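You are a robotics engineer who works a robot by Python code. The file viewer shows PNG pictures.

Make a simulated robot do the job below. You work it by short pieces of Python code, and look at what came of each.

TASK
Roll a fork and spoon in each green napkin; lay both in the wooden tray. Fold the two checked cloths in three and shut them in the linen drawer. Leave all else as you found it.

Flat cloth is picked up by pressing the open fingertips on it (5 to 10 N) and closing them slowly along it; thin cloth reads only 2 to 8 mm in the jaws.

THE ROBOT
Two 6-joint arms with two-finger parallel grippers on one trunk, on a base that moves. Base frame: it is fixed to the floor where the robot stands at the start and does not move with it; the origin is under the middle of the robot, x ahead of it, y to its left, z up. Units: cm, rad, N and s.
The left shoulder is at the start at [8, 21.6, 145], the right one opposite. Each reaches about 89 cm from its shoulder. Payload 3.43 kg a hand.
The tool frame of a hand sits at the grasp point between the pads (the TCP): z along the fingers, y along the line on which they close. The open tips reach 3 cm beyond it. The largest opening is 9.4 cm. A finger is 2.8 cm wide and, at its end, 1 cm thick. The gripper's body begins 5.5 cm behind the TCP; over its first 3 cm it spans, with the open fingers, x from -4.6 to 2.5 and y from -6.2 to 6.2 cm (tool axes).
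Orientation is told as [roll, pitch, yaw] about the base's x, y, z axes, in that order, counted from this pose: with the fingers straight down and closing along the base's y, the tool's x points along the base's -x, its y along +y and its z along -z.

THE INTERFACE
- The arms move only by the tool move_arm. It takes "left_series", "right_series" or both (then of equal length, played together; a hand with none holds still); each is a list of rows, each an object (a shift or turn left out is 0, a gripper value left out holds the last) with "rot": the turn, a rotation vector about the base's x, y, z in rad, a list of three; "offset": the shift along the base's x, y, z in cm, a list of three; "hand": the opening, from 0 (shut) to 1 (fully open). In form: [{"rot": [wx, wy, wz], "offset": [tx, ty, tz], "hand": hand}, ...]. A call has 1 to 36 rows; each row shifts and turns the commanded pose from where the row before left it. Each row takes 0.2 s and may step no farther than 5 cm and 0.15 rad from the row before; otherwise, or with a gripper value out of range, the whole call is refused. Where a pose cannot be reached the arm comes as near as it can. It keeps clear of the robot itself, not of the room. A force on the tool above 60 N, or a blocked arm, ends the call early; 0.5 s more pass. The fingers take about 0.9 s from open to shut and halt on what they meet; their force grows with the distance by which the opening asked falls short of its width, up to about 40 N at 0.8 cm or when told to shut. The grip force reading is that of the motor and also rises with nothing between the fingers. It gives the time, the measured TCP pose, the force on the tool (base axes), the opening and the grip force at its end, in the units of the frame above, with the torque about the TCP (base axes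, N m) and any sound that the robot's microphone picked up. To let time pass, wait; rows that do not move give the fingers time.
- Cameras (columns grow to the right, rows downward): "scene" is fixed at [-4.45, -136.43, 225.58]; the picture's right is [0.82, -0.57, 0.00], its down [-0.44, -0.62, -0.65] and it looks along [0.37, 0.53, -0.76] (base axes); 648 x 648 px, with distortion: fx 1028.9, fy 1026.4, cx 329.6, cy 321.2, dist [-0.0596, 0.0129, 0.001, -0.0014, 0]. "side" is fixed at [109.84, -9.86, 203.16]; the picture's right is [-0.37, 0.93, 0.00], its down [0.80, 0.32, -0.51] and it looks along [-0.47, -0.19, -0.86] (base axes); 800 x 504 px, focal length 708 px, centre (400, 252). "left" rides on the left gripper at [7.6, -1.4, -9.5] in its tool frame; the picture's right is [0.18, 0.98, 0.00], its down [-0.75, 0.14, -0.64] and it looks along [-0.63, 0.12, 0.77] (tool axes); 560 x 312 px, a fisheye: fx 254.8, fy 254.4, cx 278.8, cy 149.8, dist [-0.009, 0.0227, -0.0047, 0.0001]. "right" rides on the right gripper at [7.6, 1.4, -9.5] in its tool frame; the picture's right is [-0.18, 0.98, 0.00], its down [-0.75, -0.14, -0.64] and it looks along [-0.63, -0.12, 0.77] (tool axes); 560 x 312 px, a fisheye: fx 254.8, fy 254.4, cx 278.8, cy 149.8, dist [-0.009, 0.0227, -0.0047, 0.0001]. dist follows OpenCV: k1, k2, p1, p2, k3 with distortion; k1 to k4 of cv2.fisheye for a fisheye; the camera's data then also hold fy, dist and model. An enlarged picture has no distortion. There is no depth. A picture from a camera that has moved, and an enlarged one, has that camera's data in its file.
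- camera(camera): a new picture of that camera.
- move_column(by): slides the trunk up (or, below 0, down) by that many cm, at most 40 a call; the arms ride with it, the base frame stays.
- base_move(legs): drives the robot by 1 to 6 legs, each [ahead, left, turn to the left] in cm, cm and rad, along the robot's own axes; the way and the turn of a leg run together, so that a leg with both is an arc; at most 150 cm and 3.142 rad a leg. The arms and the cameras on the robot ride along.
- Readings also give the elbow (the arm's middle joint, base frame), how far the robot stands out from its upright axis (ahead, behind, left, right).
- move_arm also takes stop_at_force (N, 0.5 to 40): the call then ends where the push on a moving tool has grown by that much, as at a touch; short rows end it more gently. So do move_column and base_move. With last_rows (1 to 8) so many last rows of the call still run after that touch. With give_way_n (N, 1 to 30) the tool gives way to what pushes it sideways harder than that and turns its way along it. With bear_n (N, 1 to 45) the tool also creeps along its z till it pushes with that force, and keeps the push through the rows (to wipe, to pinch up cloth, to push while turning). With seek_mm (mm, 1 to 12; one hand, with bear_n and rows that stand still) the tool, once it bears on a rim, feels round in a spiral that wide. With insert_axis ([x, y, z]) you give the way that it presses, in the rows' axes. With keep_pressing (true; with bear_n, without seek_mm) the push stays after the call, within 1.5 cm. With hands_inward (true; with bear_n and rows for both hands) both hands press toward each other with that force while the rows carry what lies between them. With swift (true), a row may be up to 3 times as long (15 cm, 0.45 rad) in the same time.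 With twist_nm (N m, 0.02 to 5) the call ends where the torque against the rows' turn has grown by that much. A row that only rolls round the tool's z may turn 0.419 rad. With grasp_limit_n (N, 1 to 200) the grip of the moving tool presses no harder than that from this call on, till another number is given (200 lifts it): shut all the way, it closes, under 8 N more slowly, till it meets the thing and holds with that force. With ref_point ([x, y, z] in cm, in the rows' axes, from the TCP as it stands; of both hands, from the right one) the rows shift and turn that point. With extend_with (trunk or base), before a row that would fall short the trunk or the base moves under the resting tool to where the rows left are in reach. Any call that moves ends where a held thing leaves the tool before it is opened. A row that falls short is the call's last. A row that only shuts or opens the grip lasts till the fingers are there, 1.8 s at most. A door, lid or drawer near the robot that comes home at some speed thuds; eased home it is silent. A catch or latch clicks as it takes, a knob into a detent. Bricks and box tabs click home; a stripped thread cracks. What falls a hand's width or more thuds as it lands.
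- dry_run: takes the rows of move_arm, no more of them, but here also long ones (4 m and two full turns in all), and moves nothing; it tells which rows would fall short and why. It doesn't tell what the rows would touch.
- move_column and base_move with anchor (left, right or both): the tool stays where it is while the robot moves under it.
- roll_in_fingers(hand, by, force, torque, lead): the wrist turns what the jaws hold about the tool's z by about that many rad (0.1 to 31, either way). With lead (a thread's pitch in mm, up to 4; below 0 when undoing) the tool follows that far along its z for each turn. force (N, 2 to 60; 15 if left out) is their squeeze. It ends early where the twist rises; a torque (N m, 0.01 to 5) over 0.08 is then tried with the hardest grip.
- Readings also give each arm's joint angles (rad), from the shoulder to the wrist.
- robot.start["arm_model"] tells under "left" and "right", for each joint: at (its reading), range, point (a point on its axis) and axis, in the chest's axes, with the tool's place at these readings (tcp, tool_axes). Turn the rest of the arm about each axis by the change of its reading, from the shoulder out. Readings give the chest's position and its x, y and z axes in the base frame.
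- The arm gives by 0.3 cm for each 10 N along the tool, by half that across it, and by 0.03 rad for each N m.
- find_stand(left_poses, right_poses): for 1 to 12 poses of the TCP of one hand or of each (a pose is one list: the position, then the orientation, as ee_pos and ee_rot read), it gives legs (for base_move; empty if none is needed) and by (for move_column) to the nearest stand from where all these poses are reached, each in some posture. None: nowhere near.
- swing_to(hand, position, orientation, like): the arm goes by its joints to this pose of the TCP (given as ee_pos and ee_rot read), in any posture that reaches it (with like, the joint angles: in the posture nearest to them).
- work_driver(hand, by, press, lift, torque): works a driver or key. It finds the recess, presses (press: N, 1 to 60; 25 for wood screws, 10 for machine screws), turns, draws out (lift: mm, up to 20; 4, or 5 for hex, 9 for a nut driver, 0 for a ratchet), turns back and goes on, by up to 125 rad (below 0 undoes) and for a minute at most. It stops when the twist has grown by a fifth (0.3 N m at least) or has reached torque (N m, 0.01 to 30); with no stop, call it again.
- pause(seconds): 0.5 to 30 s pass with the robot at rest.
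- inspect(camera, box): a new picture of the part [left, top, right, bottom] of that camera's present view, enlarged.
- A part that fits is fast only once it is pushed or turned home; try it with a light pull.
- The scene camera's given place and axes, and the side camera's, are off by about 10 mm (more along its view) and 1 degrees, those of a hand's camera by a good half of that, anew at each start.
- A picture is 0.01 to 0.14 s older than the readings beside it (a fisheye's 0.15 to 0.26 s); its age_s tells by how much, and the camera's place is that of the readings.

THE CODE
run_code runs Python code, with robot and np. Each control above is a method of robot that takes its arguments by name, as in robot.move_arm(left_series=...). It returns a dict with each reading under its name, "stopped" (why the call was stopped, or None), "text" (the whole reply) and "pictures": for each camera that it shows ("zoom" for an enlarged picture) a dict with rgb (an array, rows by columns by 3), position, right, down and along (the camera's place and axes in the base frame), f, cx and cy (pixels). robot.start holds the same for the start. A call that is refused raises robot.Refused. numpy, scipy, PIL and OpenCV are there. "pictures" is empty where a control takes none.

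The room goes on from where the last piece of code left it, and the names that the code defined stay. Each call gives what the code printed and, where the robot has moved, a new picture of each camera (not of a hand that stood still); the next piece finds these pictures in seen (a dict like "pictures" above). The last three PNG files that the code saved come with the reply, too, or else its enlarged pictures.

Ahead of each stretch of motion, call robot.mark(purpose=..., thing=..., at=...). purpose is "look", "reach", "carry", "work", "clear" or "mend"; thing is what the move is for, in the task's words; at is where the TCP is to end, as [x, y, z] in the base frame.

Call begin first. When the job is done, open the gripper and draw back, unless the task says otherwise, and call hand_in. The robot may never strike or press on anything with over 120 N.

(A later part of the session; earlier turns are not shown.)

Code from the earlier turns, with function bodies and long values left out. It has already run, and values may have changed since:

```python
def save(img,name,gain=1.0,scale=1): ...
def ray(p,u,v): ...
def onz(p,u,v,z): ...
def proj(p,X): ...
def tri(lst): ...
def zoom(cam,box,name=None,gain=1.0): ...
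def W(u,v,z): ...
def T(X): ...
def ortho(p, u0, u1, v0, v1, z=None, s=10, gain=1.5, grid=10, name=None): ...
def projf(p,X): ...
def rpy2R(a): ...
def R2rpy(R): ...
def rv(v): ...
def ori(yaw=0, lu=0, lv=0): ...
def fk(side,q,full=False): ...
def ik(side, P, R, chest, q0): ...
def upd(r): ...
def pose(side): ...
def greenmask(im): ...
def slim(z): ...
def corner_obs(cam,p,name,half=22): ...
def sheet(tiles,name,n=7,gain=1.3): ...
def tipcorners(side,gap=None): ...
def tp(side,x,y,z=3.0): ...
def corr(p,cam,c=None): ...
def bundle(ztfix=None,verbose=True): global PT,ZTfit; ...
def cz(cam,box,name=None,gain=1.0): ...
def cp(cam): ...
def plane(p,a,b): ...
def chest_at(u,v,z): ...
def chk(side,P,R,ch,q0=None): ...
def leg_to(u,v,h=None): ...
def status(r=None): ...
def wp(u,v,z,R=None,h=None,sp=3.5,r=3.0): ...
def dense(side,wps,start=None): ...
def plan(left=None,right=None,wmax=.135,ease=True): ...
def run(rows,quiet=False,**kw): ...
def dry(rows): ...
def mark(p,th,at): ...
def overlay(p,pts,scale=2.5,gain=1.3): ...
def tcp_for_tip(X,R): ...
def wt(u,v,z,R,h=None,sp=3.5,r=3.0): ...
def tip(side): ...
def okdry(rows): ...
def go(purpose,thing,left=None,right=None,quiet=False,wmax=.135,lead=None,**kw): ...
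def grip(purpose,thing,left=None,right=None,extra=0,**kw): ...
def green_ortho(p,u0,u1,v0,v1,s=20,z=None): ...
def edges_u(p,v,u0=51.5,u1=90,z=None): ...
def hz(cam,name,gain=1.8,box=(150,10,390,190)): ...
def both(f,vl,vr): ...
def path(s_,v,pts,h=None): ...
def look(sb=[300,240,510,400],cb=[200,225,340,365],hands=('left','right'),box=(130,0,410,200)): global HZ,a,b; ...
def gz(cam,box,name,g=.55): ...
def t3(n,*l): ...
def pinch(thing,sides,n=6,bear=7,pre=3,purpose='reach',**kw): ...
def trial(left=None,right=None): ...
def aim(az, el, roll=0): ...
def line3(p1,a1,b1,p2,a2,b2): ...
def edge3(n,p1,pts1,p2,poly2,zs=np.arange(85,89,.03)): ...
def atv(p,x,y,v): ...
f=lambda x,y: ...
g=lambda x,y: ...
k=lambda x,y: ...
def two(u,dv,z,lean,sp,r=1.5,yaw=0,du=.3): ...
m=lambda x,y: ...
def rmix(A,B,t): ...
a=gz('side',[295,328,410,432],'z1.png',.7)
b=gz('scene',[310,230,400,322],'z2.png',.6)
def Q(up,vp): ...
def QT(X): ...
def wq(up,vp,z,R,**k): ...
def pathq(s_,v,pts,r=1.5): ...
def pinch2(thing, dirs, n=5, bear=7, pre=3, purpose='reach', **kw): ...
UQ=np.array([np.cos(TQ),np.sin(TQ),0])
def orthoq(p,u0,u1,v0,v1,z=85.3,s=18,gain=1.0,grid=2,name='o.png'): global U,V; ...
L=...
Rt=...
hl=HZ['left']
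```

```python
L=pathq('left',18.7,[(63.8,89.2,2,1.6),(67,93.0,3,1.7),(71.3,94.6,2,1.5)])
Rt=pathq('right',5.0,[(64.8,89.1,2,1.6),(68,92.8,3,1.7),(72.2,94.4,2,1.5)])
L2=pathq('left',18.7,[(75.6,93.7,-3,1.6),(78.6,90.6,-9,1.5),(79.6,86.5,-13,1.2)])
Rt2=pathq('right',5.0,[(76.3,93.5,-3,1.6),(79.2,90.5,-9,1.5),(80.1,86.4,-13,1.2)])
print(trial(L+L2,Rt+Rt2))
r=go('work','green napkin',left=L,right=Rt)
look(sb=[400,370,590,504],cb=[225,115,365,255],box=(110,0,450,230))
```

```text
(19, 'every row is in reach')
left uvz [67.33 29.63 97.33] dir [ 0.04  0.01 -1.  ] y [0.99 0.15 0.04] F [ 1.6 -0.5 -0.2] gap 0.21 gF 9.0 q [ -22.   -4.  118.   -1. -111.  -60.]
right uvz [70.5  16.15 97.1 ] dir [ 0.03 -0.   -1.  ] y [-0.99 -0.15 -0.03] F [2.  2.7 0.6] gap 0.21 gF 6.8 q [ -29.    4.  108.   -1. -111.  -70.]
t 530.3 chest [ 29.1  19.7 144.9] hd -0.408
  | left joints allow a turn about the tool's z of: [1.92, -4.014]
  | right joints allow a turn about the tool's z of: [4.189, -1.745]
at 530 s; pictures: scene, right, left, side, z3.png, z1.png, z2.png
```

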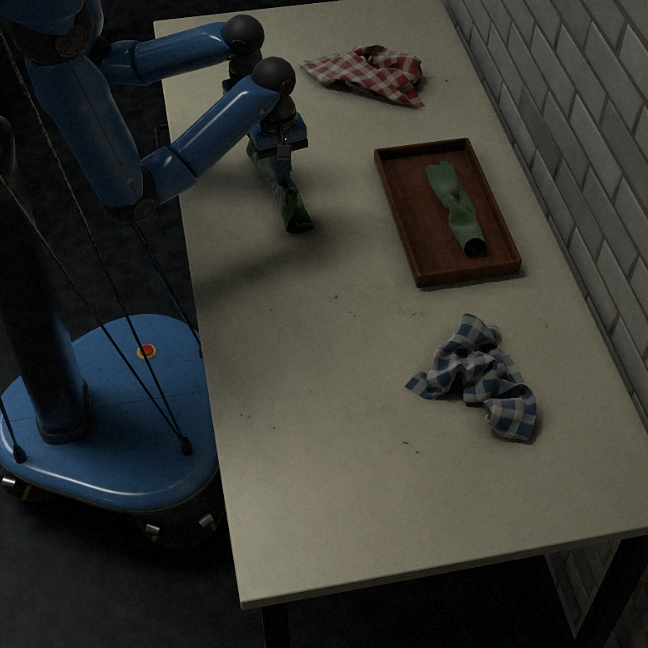

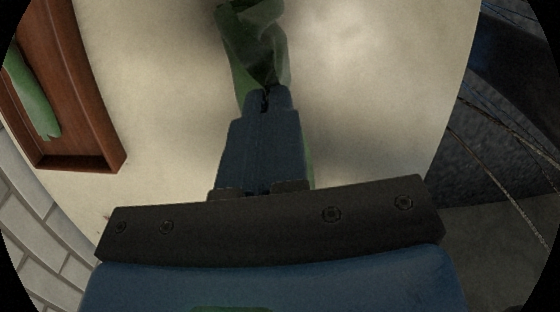

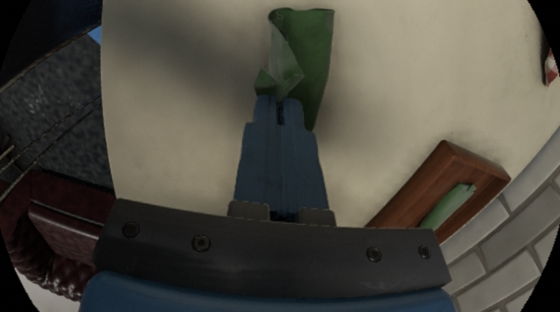

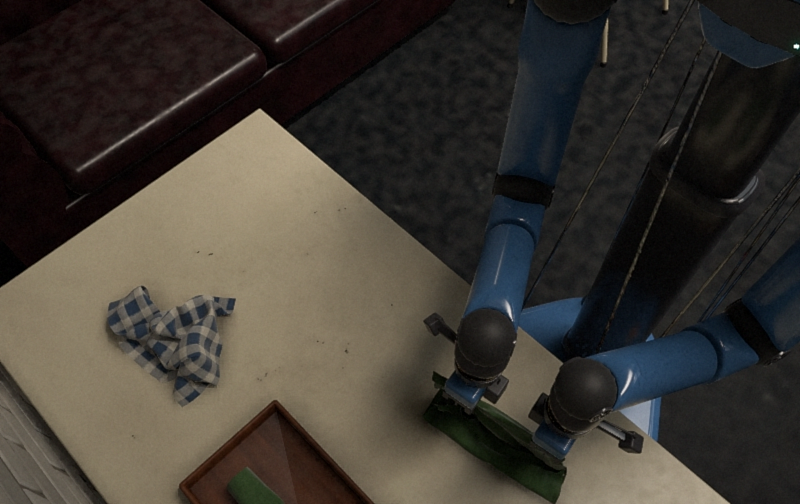

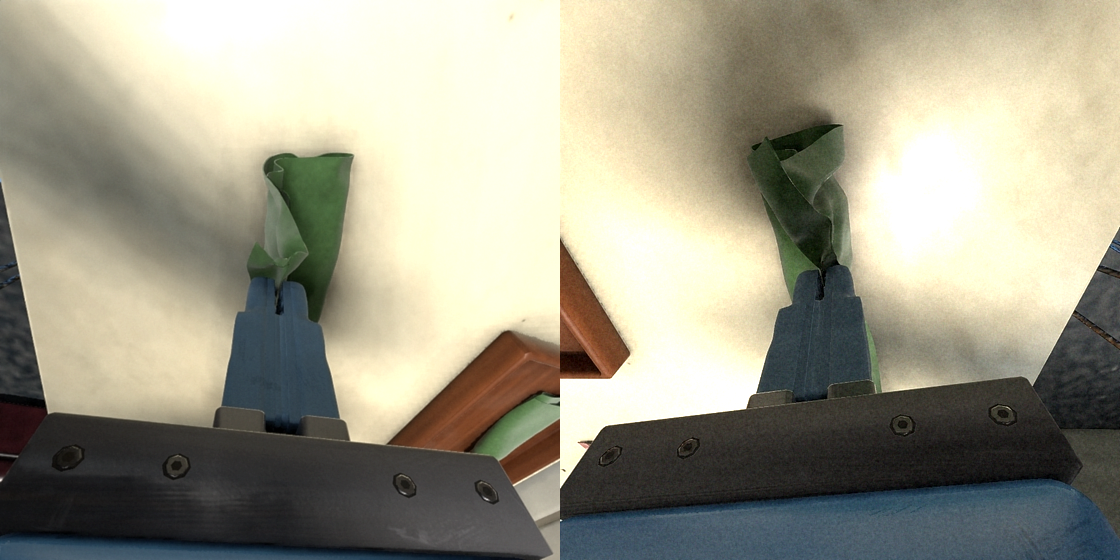

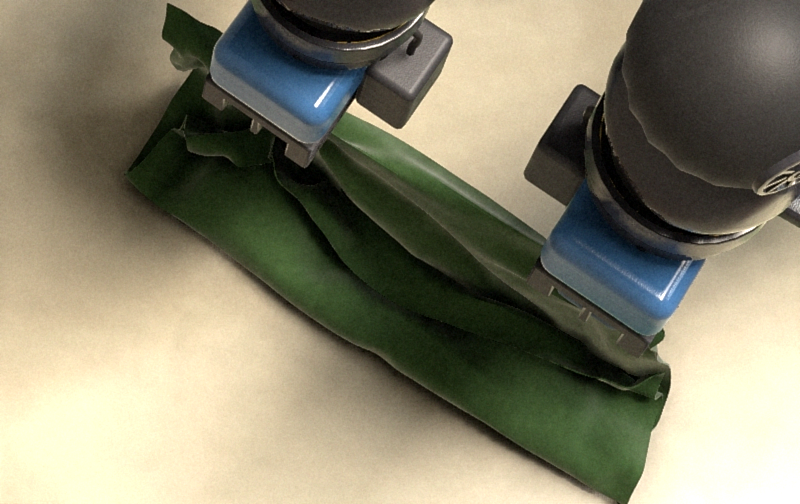

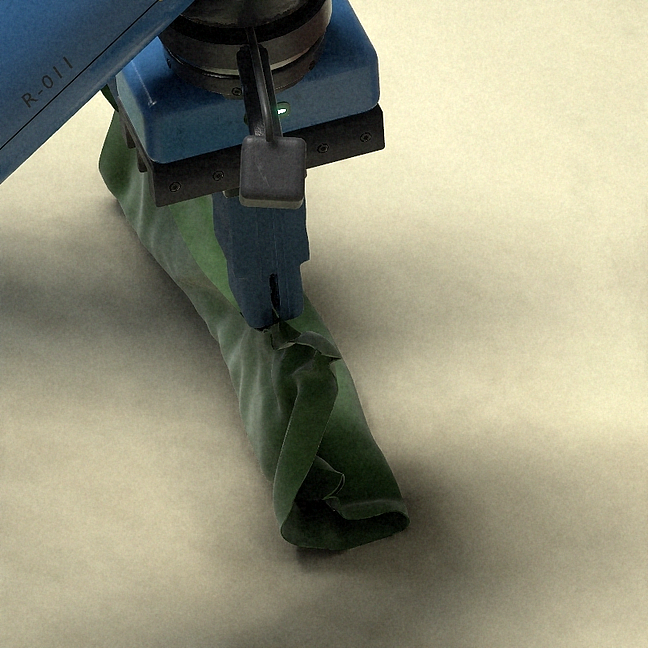

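```python
hl,hr=HZ['left'],HZ['right']
print(QT(t3('L far',(hl,353,155),(a,632,500))).round(1) if 1 else '')
print('L near',[QT(T(onz(hl,264,165,z))).round(1) for z in(85.5,86.5)],'L far',[QT(T(onz(hl,x,y,86))).round(1) for x,y in[(353,155),(338,260),(322,320)]])
print(QT(t3('R far',(hr,188,152),(a,128,176),(b,408,520))).round(1)); print(QT(t3('R near',(hr,284,130),(b,283,535))).round(1))
print('near side scene',[QT(T(onz(b,x,y,86))).round(1) for x,y in[(100,170),(130,222),(170,278),(210,330),(240,420),(270,490)]])
print('far side',[QT(T(onz(a,x,y,86))).round(1) for x,y in[(200,232),(300,305),(380,355),(480,425),(580,480)]])
```

```text
L far [70.6 35.7 86. ] [0.08, 0.08]
[75.3 24.2 86. ]
L near [array([70.3, 22.7, 85.5]), array([70.3, 22.8, 86.5])] L far [array([75.3, 24.1, 86. ]), array([76.5, 17.8, 86. ]), array([76.8, 12.5, 86. ])]
R far [75.5 11.2 85.5] [0.16, 0.07, 0.11]
[76.4 -0.8 85.5]
R near [70.  10.3 86.4] [0.09, 0.09]
[70.7 -0.8 86.4]
near side scene [array([70.5, 24.1, 86. ]), array([70.7, 20.3, 86. ]), array([71.3, 16.2, 86. ]), array([71.9, 12.5, 86. ]), array([71.4,  6.7, 86. ]), array([71.2,  2.3, 86. ])]
far side [array([76.6,  3.3, 86. ]), array([76.7,  8.6, 86. ]), array([76.5, 12.6, 86. ]), array([76.5, 17.6, 86. ]), array([75.9, 22.1, 86. ])]
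at 530 s; pictures: none, as the robot has not moved
```

```python
L=pathq('left',18.7,[(72.6,95.9,5,.8)]);Rt=pathq('right',5.0,[(73.2,95.4,5,.8)])
print(trial(L,Rt))
r=go('work','green napkin',left=L,right=Rt)
look(sb=[400,370,590,504],cb=[225,115,365,255],box=(110,0,450,230))
```

```text
(4, 'every row is in reach')
left uvz [68.56 29.83 98.87] dir [ 0.08  0.01 -1.  ] y [0.98 0.16 0.08] F [ 0.8  0.  -0.6] gap 0.21 gF 8.7 q [ -21.   -3.  119.   -2. -112.  -61.]
right uvz [71.24 16.43 98.34] dir [ 0.09  0.02 -1.  ] y [-0.98 -0.16 -0.09] F [ 2.5 -0.9  0.4] gap 0.21 gF 6.9 q [ -29.    4.  110.   -2. -109.  -71.]
t 531.6 chest [ 29.1  19.7 144.9] hd -0.408
  | left joints allow a turn about the tool's z of: [1.92, -4.014]
  | right joints allow a turn about the tool's z of: [4.189, -1.745]
at 532 s; pictures: scene, right, left, side, z3.png, z1.png, z2.png
```

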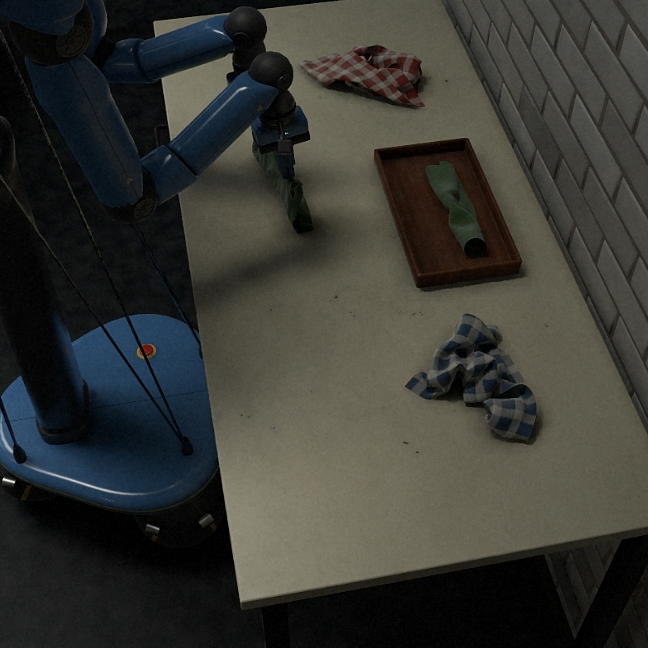

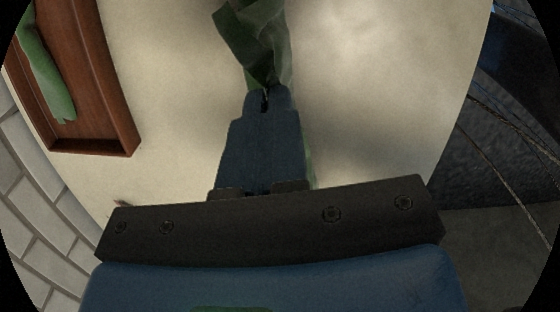

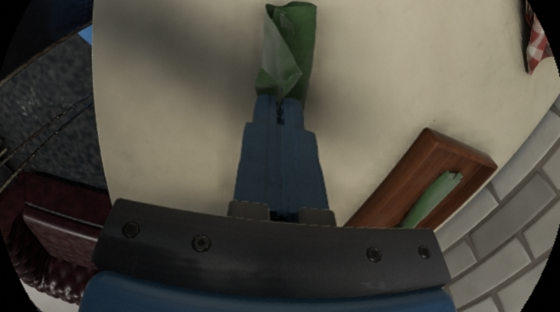

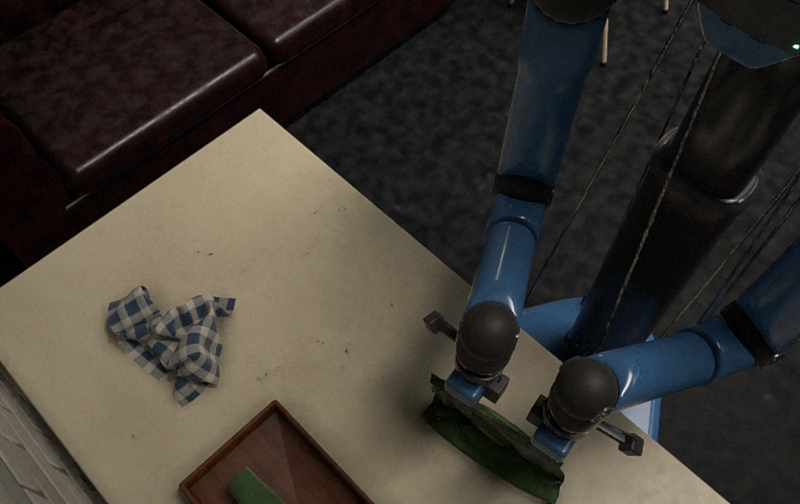

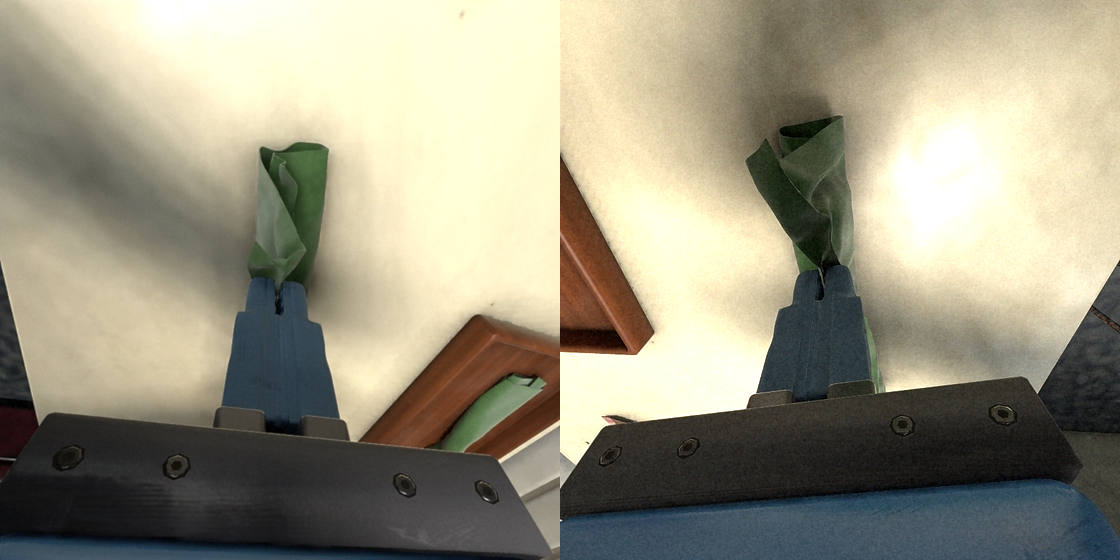

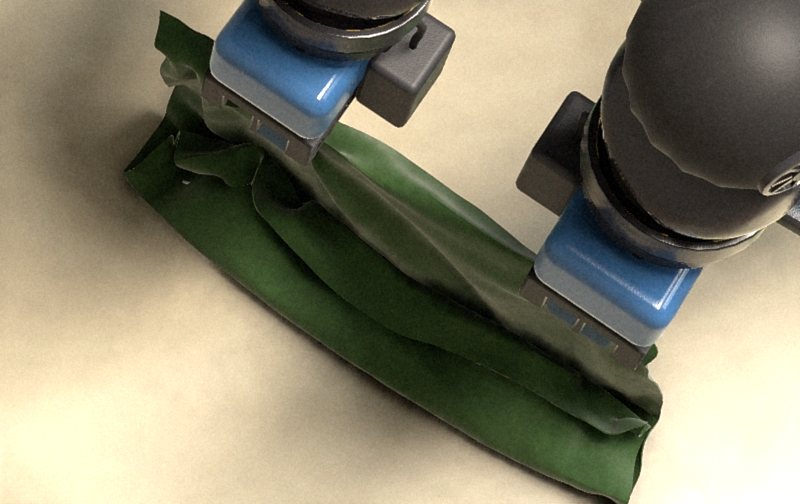

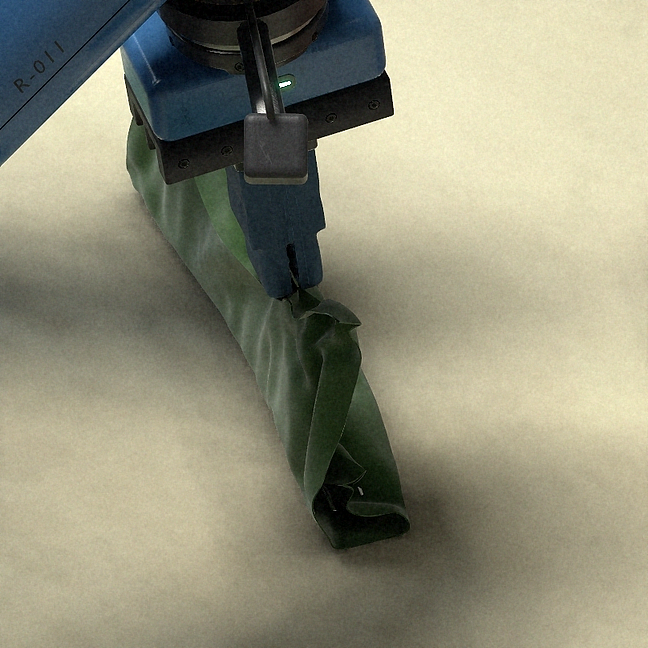

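```python
print('near side scene',[QT(T(onz(b,x,y,86.3))).round(1) for x,y in[(128,178),(165,245),(215,310),(255,380),(290,470)]])
print('far side',[QT(T(onz(a,x,y,86))).round(1) for x,y in[(200,255),(300,332),(380,385),(480,442),(580,487)]])
L2=pathq('left',18.7,[(76.8,94.8,0,1.5),(80.0,91.4,-7,1.5),(81.1,88.0,-11,1.3),(81.1,86.1,-12,1.0)])
Rt2=pathq('right',5.0,[(77.2,94.3,0,1.5),(80.3,91.1,-7,1.5),(81.3,87.9,-11,1.3),(81.3,86.1,-12,1.0)])
print(trial(L2,Rt2))
r=go('work','green napkin',left=L2,right=Rt2)
print(QT(tip('left')),QT(tip('right')))
look(sb=[400,370,590,504],cb=[225,115,365,255],box=(110,0,450,230))
```

```text
near side scene [array([71.4, 22.8, 86.3]), array([71.6, 18. , 86.3]), array([72.4, 13.3, 86.3]), array([72.7,  8.5, 86.3]), array([72.3,  2.8, 86.3])]
far side [array([77.5,  3.9, 86. ]), array([77.7,  9.3, 86. ]), array([77.6, 13.2, 86. ]), array([77.1, 17.9, 86. ]), array([76.2, 22.3, 86. ])]
(12, 'every row is in reach')
left uvz [77.82 31.23 89.04] dir [-0.2  -0.02 -0.98] y [ 0.97  0.16 -0.2 ] F [ 0.8 -0.8  1. ] gap 0.21 gF 9.6 q [ -12.   17.   76.    4. -104.  -68.]
right uvz [80.14 17.74 89.09] dir [-0.2  -0.03 -0.98] y [-0.97 -0.15  0.2 ] F [2.  1.9 0.9] gap 0.21 gF 6.6 q [-23.  27.  61.   3. -99. -76.]
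t 534.5 chest [ 29.1  19.7 144.9] hd -0.408
  | left joints allow a turn about the tool's z of: [1.745, -4.189]
  | right joints allow a turn about the tool's z of: [4.189, -1.571]
[81.15368671 18.69495472 86.09927778] [81.32535489  4.98172253 86.15099816]
at 535 s; pictures: scene, right, left, side, z3.png, z1.png, z2.png
```

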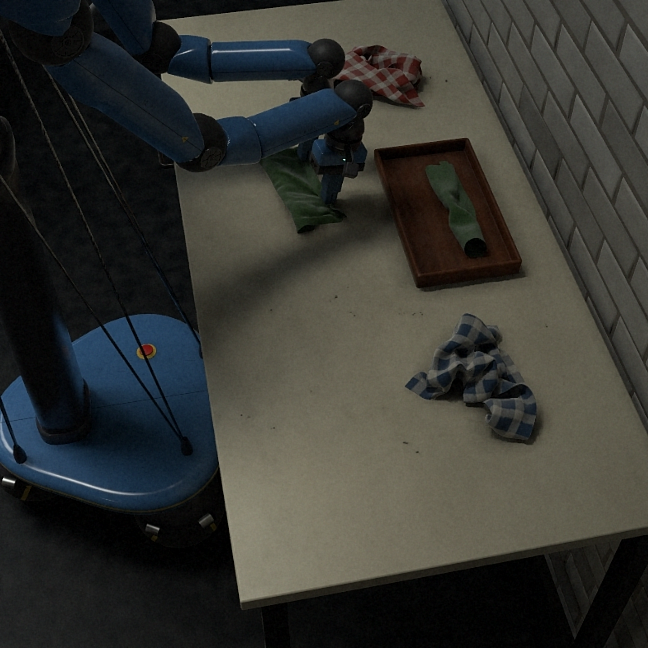

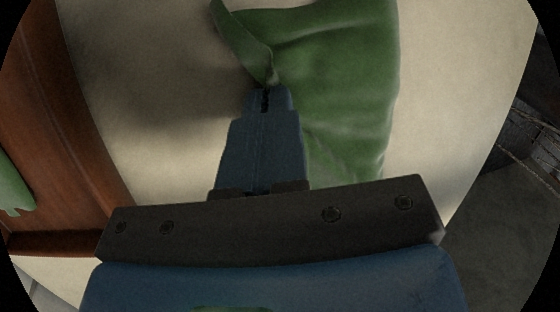

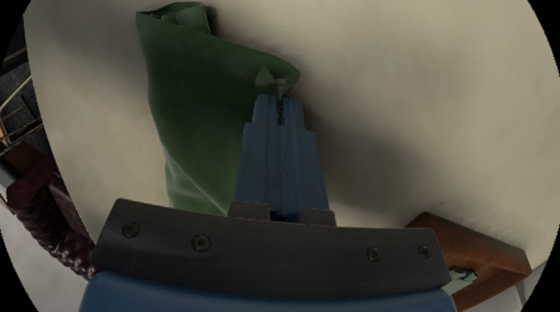

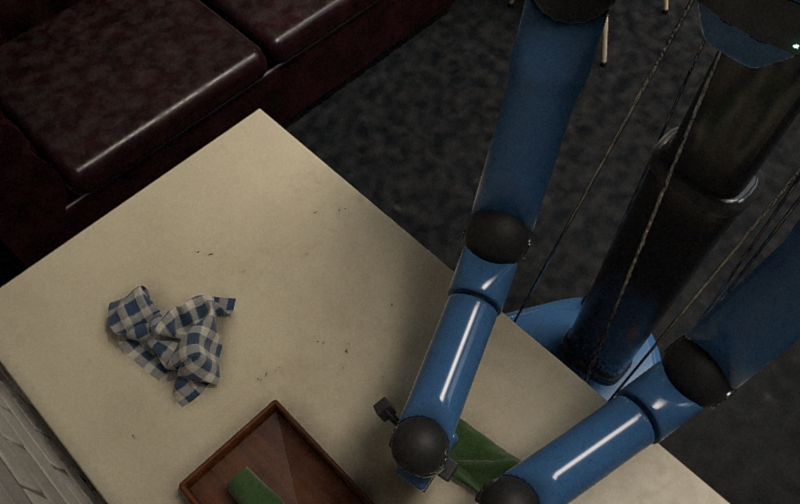

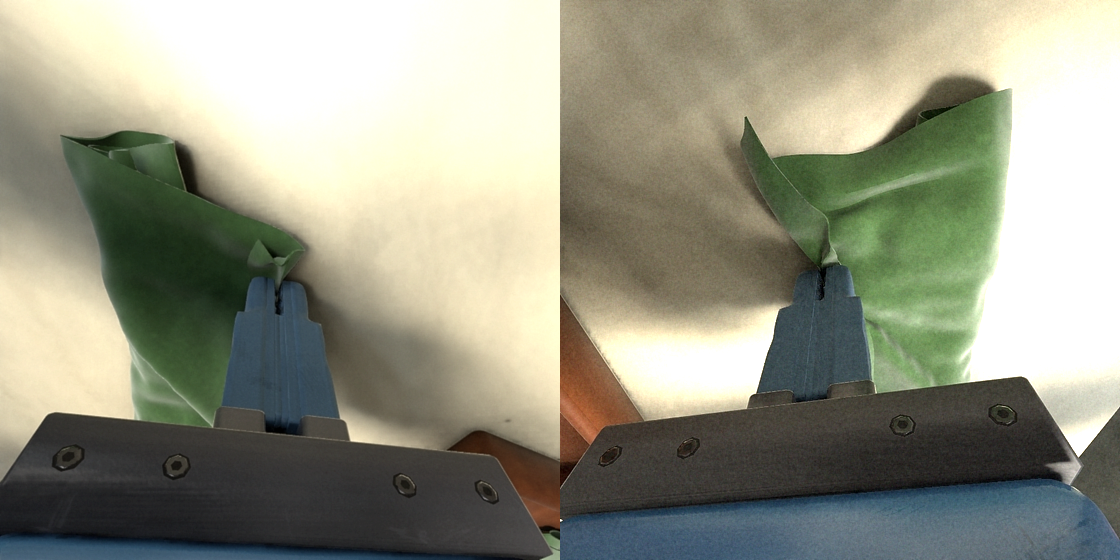

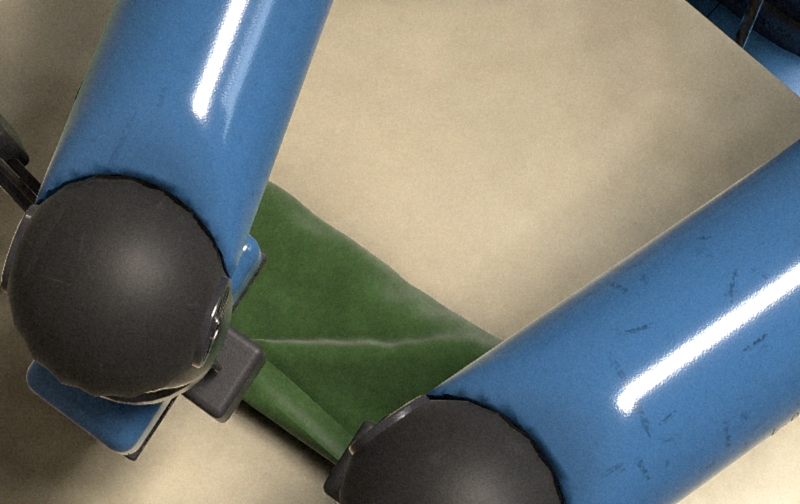

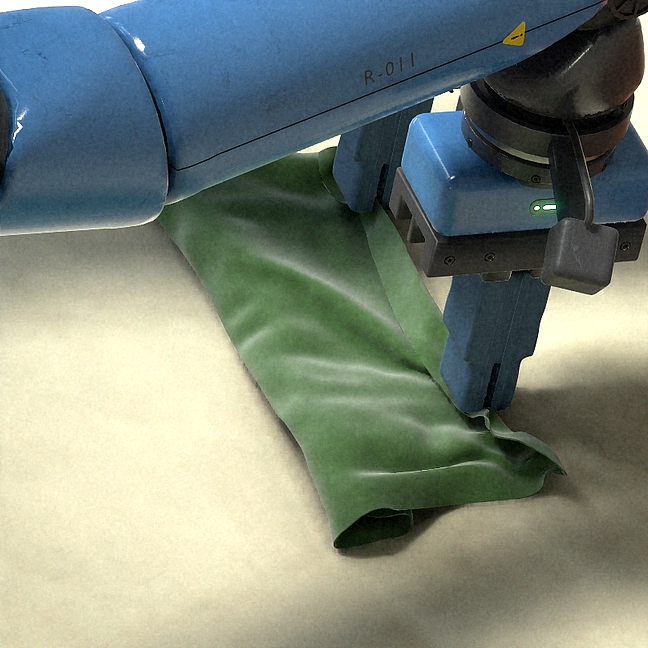

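```python
r=grip('work','green napkin',left=.15,right=.15,quiet=True)
L=pathq('left',18.7,[(82,86.2,-11,.9),(85.0,85.9,-5,1.1),(85.2,88.6,-2,1.8,.25)],r=.6)+[wq(80,18.4,90.3,ori(-90,0,-2),h=.5,r=2),wq(74.8,18,90,ori(-90,0,-3),h=.72,sp=2.2)]
Rt=pathq('right',5.0,[(82.1,86.2,-11,.9),(85.1,85.9,-5,1.1),(85.3,88.6,-2,1.8,.25)],r=.6)+[wq(80.3,5,90.3,ori(90,0,2),h=.5,r=2),wq(75.2,5,90,ori(90,0,3),h=.72,sp=2.2)]
print(trial(L,Rt))
r=go('reach','green napkin',left=L,right=Rt)
look(sb=[390,370,590,504],cb=[225,115,365,255],box=(110,0,450,230))
```

```text
(10, 'every row is in reach')
left uvz [71.08 29.64 92.98] dir [ 0.01 -0.05 -1.  ] y [ 0.99  0.16 -0.  ] F [1.2 0.6 0.2] gap 6.76 gF 0.0 q [ -18.    0.  105.    3. -104.  -63.]
right uvz [73.52 16.49 93.01] dir [-0.    0.04 -1.  ] y [-0.99 -0.15 -0.  ] F [ 2.1 -0.4  1.9] gap 6.79 gF 0.0 q [ -25.    8.   96.    3. -103.  -72.]
t 538.0 chest [ 29.2  19.7 144.9] hd -0.408
  | left joints allow a turn about the tool's z of: [1.92, -4.014]
  | right joints allow a turn about the tool's z of: [4.189, -1.745]
at 538 s; pictures: scene, right, left, side, z3.png, z1.png, z2.png
```

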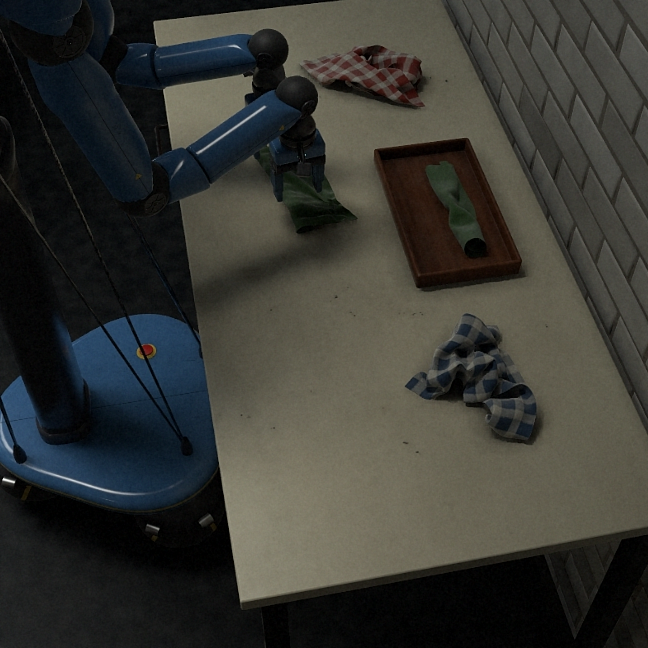

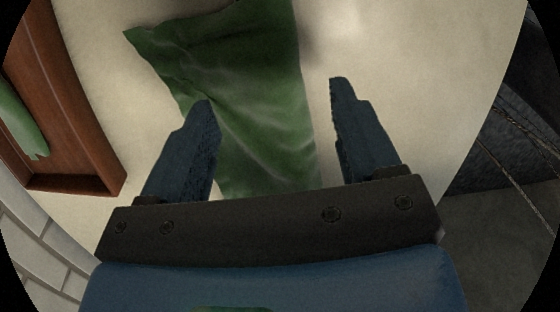

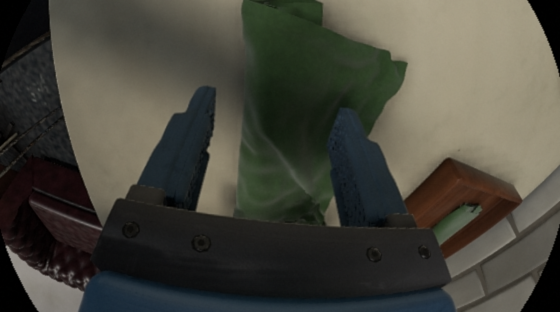

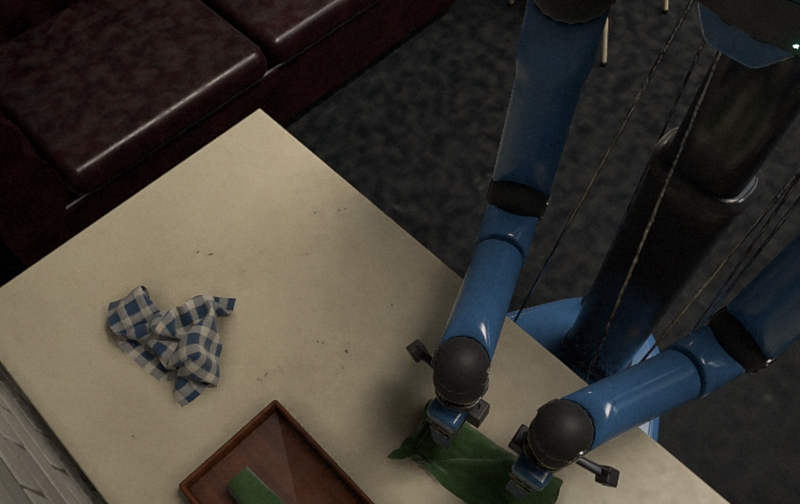

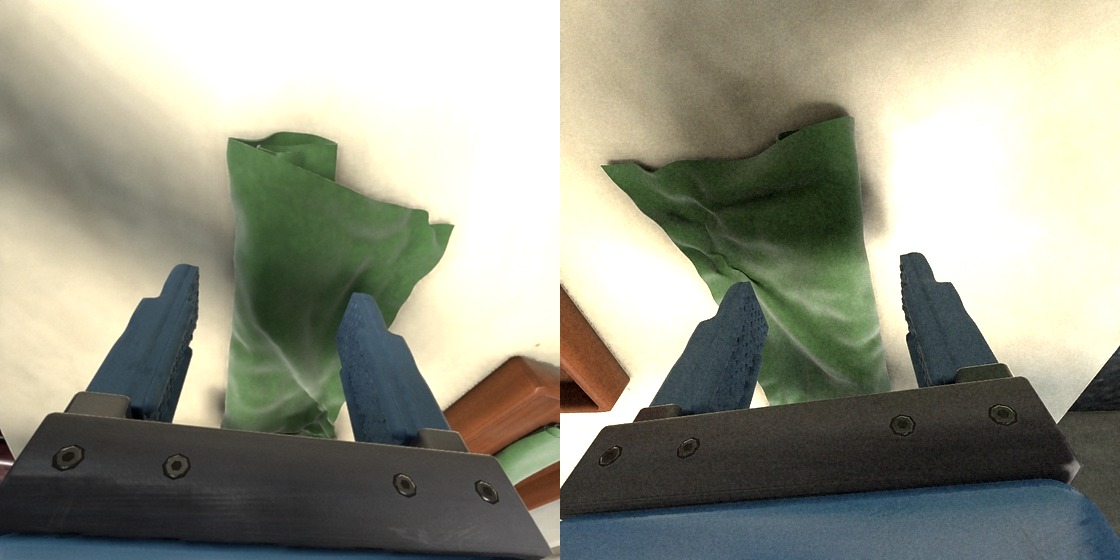

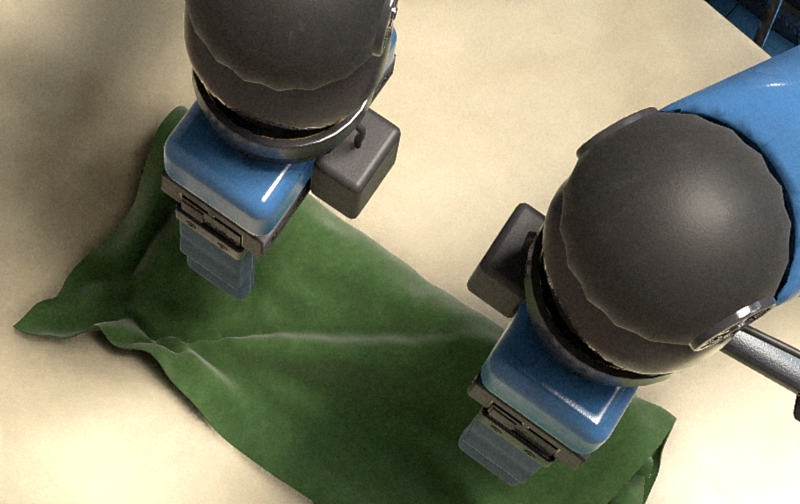

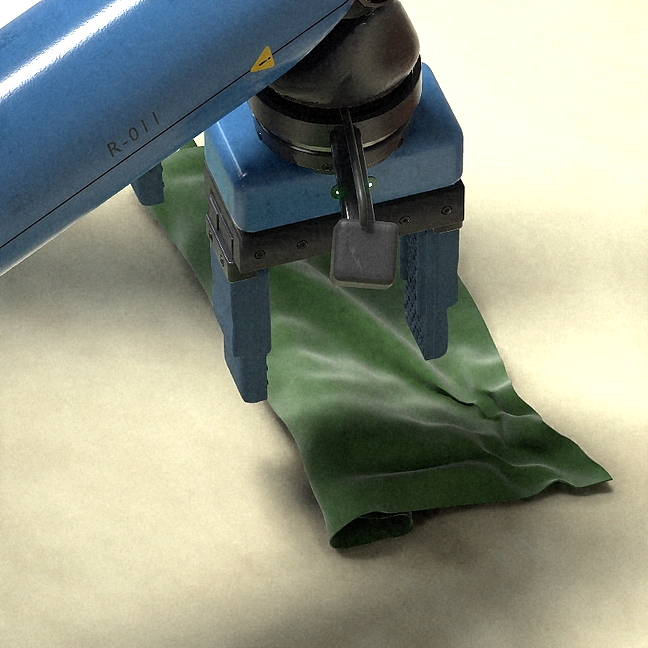

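```python
import inspect as _i
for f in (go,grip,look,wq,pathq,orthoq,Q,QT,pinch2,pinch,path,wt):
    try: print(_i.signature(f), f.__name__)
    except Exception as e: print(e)
status()
print(tip('left'),tip('right'))
look([390,370,590,504],[225,115,365,255])
```

```text
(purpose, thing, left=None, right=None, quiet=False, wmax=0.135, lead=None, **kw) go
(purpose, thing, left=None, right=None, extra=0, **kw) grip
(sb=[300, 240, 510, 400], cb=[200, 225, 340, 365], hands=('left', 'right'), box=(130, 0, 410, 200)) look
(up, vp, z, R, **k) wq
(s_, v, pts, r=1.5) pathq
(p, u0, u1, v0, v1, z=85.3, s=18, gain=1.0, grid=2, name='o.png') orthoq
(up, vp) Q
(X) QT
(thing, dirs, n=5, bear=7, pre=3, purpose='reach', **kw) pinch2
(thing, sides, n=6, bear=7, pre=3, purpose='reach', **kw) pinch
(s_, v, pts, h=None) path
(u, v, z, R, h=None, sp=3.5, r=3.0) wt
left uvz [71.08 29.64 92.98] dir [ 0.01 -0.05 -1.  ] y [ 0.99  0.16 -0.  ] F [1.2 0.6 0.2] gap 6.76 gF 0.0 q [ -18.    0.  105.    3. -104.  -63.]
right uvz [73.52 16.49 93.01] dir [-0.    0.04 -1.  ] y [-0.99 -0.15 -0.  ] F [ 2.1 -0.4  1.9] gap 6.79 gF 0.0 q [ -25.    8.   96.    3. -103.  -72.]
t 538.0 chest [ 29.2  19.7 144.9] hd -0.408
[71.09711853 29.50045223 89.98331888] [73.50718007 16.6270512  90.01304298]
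at 538 s; pictures: z3.png, z1.png, z2.png
```

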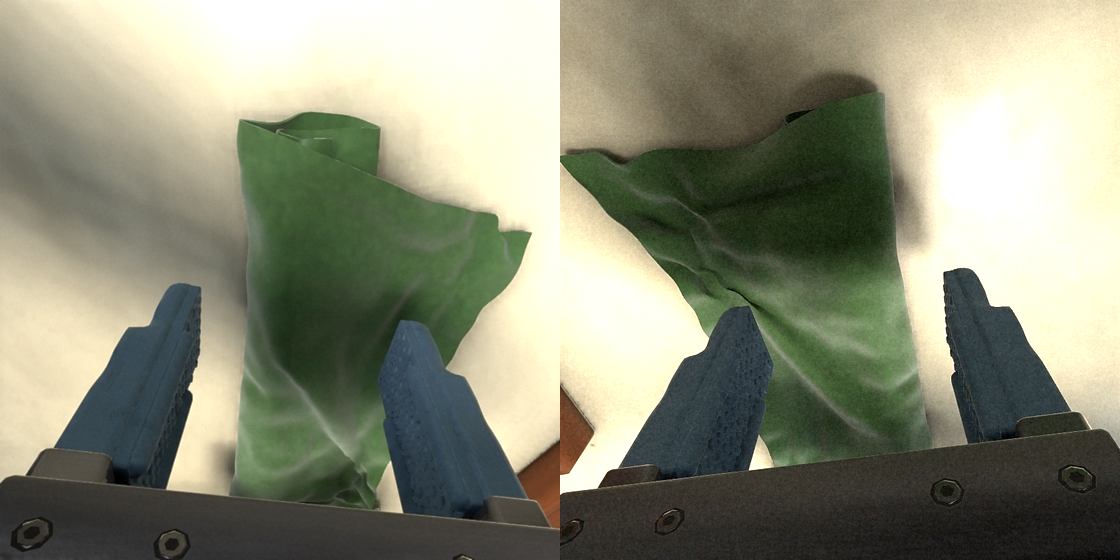

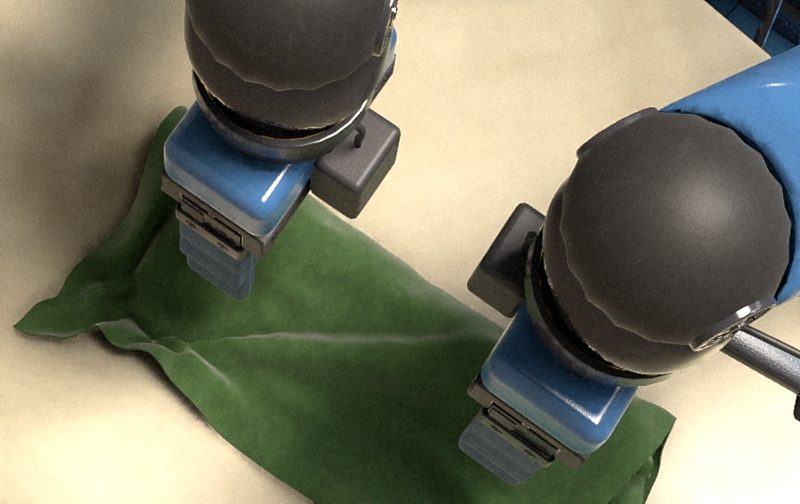

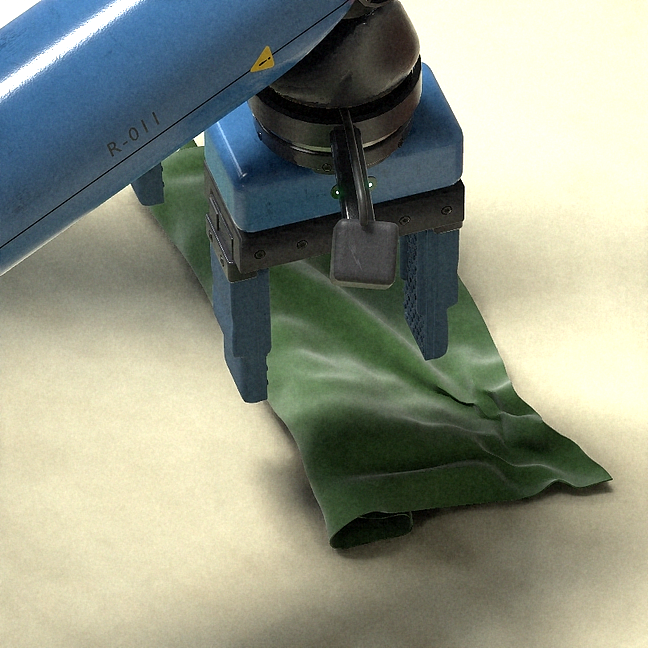

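```python
pl=cp('left'); pr=cp('right')
o1=orthoq(pl,66,88,8,28,z=86.0,s=24,name='o1.png')
o2=orthoq(pr,66,88,-5,15,z=86.0,s=24,name='o2.png')
for zc in (145,140,135,130):
    for side,v,yw,lv in (('left',16.8,-90,-3),('right',3.8,90,3)):
        out=[]
        for (u,z) in ((76,92),(96.5,87),(95.8,90),(86,93)):
            R=ori(yw,0,lv)
            P=W(u,v,z+3)
            try: out.append(chk(side,P,R,chest_at(31,10.3,zc)))
            except Exception as e: out.append(str(e))
        print(zc,side,out)
```

```text
145 left [(array([ -21.,    7.,  100.,    3., -106.,  -68.]), np.float64(0.0), array([ 47.,  29., 110.])), (array([-14.,  54.,  12.,   3., -65., -78.]), np.float64(0.1), array([ 70.,  24., 127.])), (array([-14.,  43.,  40.,   3., -82., -77.]), np.float64(0.0), array([ 66.,  25., 121.])), (array([ -17.,   22.,   80.,    3., -102.,  -73.]), np.float64(0.0), array([ 56.,  27., 113.]))]
145 right [(array([ -21.,    7.,  100.,    3., -106.,  -68.]), np.float64(0.0), array([ 47.,  -8., 110.])), (array([-14.,  54.,  12.,   3., -65., -78.]), np.float64(0.11), array([ 70.,  -4., 127.])), (array([-14.,  43.,  40.,   3., -82., -77.]), np.float64(0.0), array([ 66.,  -5., 121.])), (array([ -17.,   22.,   80.,    3., -102.,  -73.]), np.float64(0.0), array([ 56.,  -6., 113.]))]
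140 left [(array([ -21.,    9.,  107.,    3., -115.,  -68.]), np.float64(0.0), array([ 48.,  29., 105.])), (array([-14.,  44.,  42.,   3., -85., -77.]), np.float64(0.0), array([ 66.,  25., 116.])), (array([-14.,  41.,  53.,   3., -93., -76.]), np.float64(0.0), array([ 65.,  26., 115.])), (array([ -17.,   24.,   87.,    3., -110.,  -72.]), np.float64(0.0), array([ 56.,  27., 108.]))]
140 right [(array([ -21.,    9.,  107.,    3., -115.,  -68.]), np.float64(0.0), array([ 48.,  -8., 105.])), (array([-14.,  44.,  42.,   3., -85., -77.]), np.float64(0.0), array([ 66.,  -5., 116.])), (array([-14.,  41.,  53.,   3., -93., -76.]), np.float64(0.0), array([ 65.,  -5., 115.])), (array([ -17.,   24.,   87.,    3., -110.,  -72.]), np.float64(0.0), array([ 56.,  -6., 108.]))]
135 left [(array([ -21.,    8.,  114.,    3., -115.,  -68.]), np.float64(2.81), array([ 47.,  29., 100.])), (array([-14.,  43.,  53.,   3., -95., -76.]), np.float64(0.0), array([ 65.,  25., 111.])), (array([ -14.,   41.,   61.,    3., -102.,  -76.]), np.float64(0.0), array([ 65.,  25., 110.])), (array([ -17.,   25.,   93.,    3., -115.,  -72.]), np.float64(1.21), array([ 57.,  26., 104.]))]
135 right [(array([ -21.,    8.,  114.,    3., -115.,  -68.]), np.float64(2.8), array([ 47.,  -8., 100.])), (array([-14.,  43.,  53.,   3., -95., -76.]), np.float64(0.0), array([ 65.,  -5., 111.])), (array([ -14.,   41.,   61.,    3., -102.,  -76.]), np.float64(0.0), array([ 65.,  -5., 110.])), (array([ -17.,   25.,   93.,    3., -115.,  -72.]), np.float64(1.2), array([ 57.,  -6., 104.]))]
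130 left [(array([ -21.,    8.,  121.,    4., -115.,  -67.]), np.float64(5.51), array([47., 29., 95.])), (array([ -14.,   43.,   61.,    3., -104.,  -76.]), np.float64(0.0), array([ 66.,  25., 106.])), (array([ -14.,   43.,   67.,    3., -109.,  -75.]), np.float64(0.0), array([ 66.,  25., 106.])), (array([ -16.,   26.,   99.,    4., -115.,  -71.]), np.float64(3.99), array([57., 26., 99.]))]
130 right [(array([ -21.,    8.,  121.,    4., -115.,  -67.]), np.float64(5.51), array([47., -8., 95.])), (array([ -14.,   43.,   61.,    3., -104.,  -76.]), np.float64(0.0), array([ 66.,  -5., 106.])), (array([ -14.,   43.,   67.,    3., -109.,  -75.]), np.float64(0.0), array([ 66.,  -5., 106.])), (array([ -16.,   26.,   99.,    4., -115.,  -71.]), np.float64(3.99), array([57., -6., 99.]))]
at 538 s; pictures: o1.png, o2.png
```

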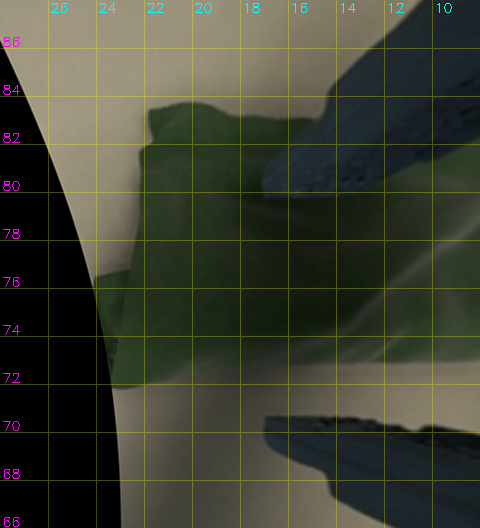

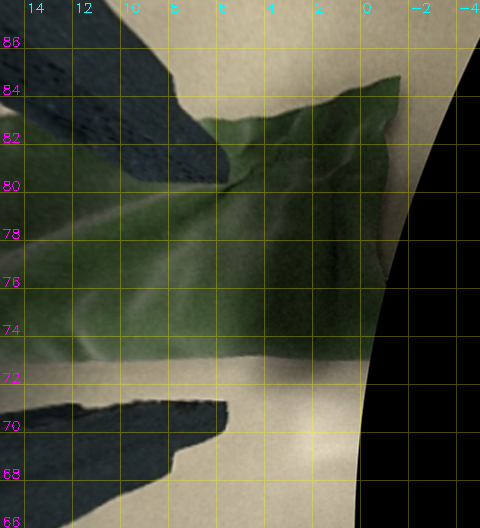

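```python
RL=ori(-90+9,0,0)
print(np.round(pose('left')[1],3) if isinstance(pose('left'),tuple) else pose('left'))
r=go('reach','second roll (green napkin with fork and spoon)',left=[wq(74.95,18,85.35,ori(-90,0,-3),h=0.72,sp=1.5)],right=[wq(75.15,5,85.35,ori(90,0,3),h=0.72,sp=1.5)])
print(QT(tip('left')),QT(tip('right')))
look([390,370,590,504],[225,115,365,255])
```

```text
[[ 0.252  0.968 -0.014]
 [ 0.967 -0.253 -0.045]
 [-0.047 -0.002 -0.999]]
left uvz [71.16 29.64 88.34] dir [ 0.01 -0.05 -1.  ] y [ 0.99  0.16 -0.  ] F [1.7 1.3 0.1] gap 6.76 gF 0.1 q [-18.   0.  97.   3. -96. -63.]
right uvz [73.45 16.61 88.31] dir [-0.    0.05 -1.  ] y [-0.99 -0.16 -0.  ] F [2.7 0.8 0.7] gap 6.79 gF 0.1 q [-25.   7.  88.   3. -94. -73.]
t 539.5 chest [ 29.1  19.7 144.9] hd -0.408
  | left joints allow a turn about the tool's z of: [1.745, -4.014]
  | right joints allow a turn about the tool's z of: [4.189, -1.571]
[74.91200397 18.00395803 85.34331888] [75.15310556  5.07467272 85.31407905]
at 539 s; pictures: scene, right, left, side, z3.png, z1.png, z2.png
```

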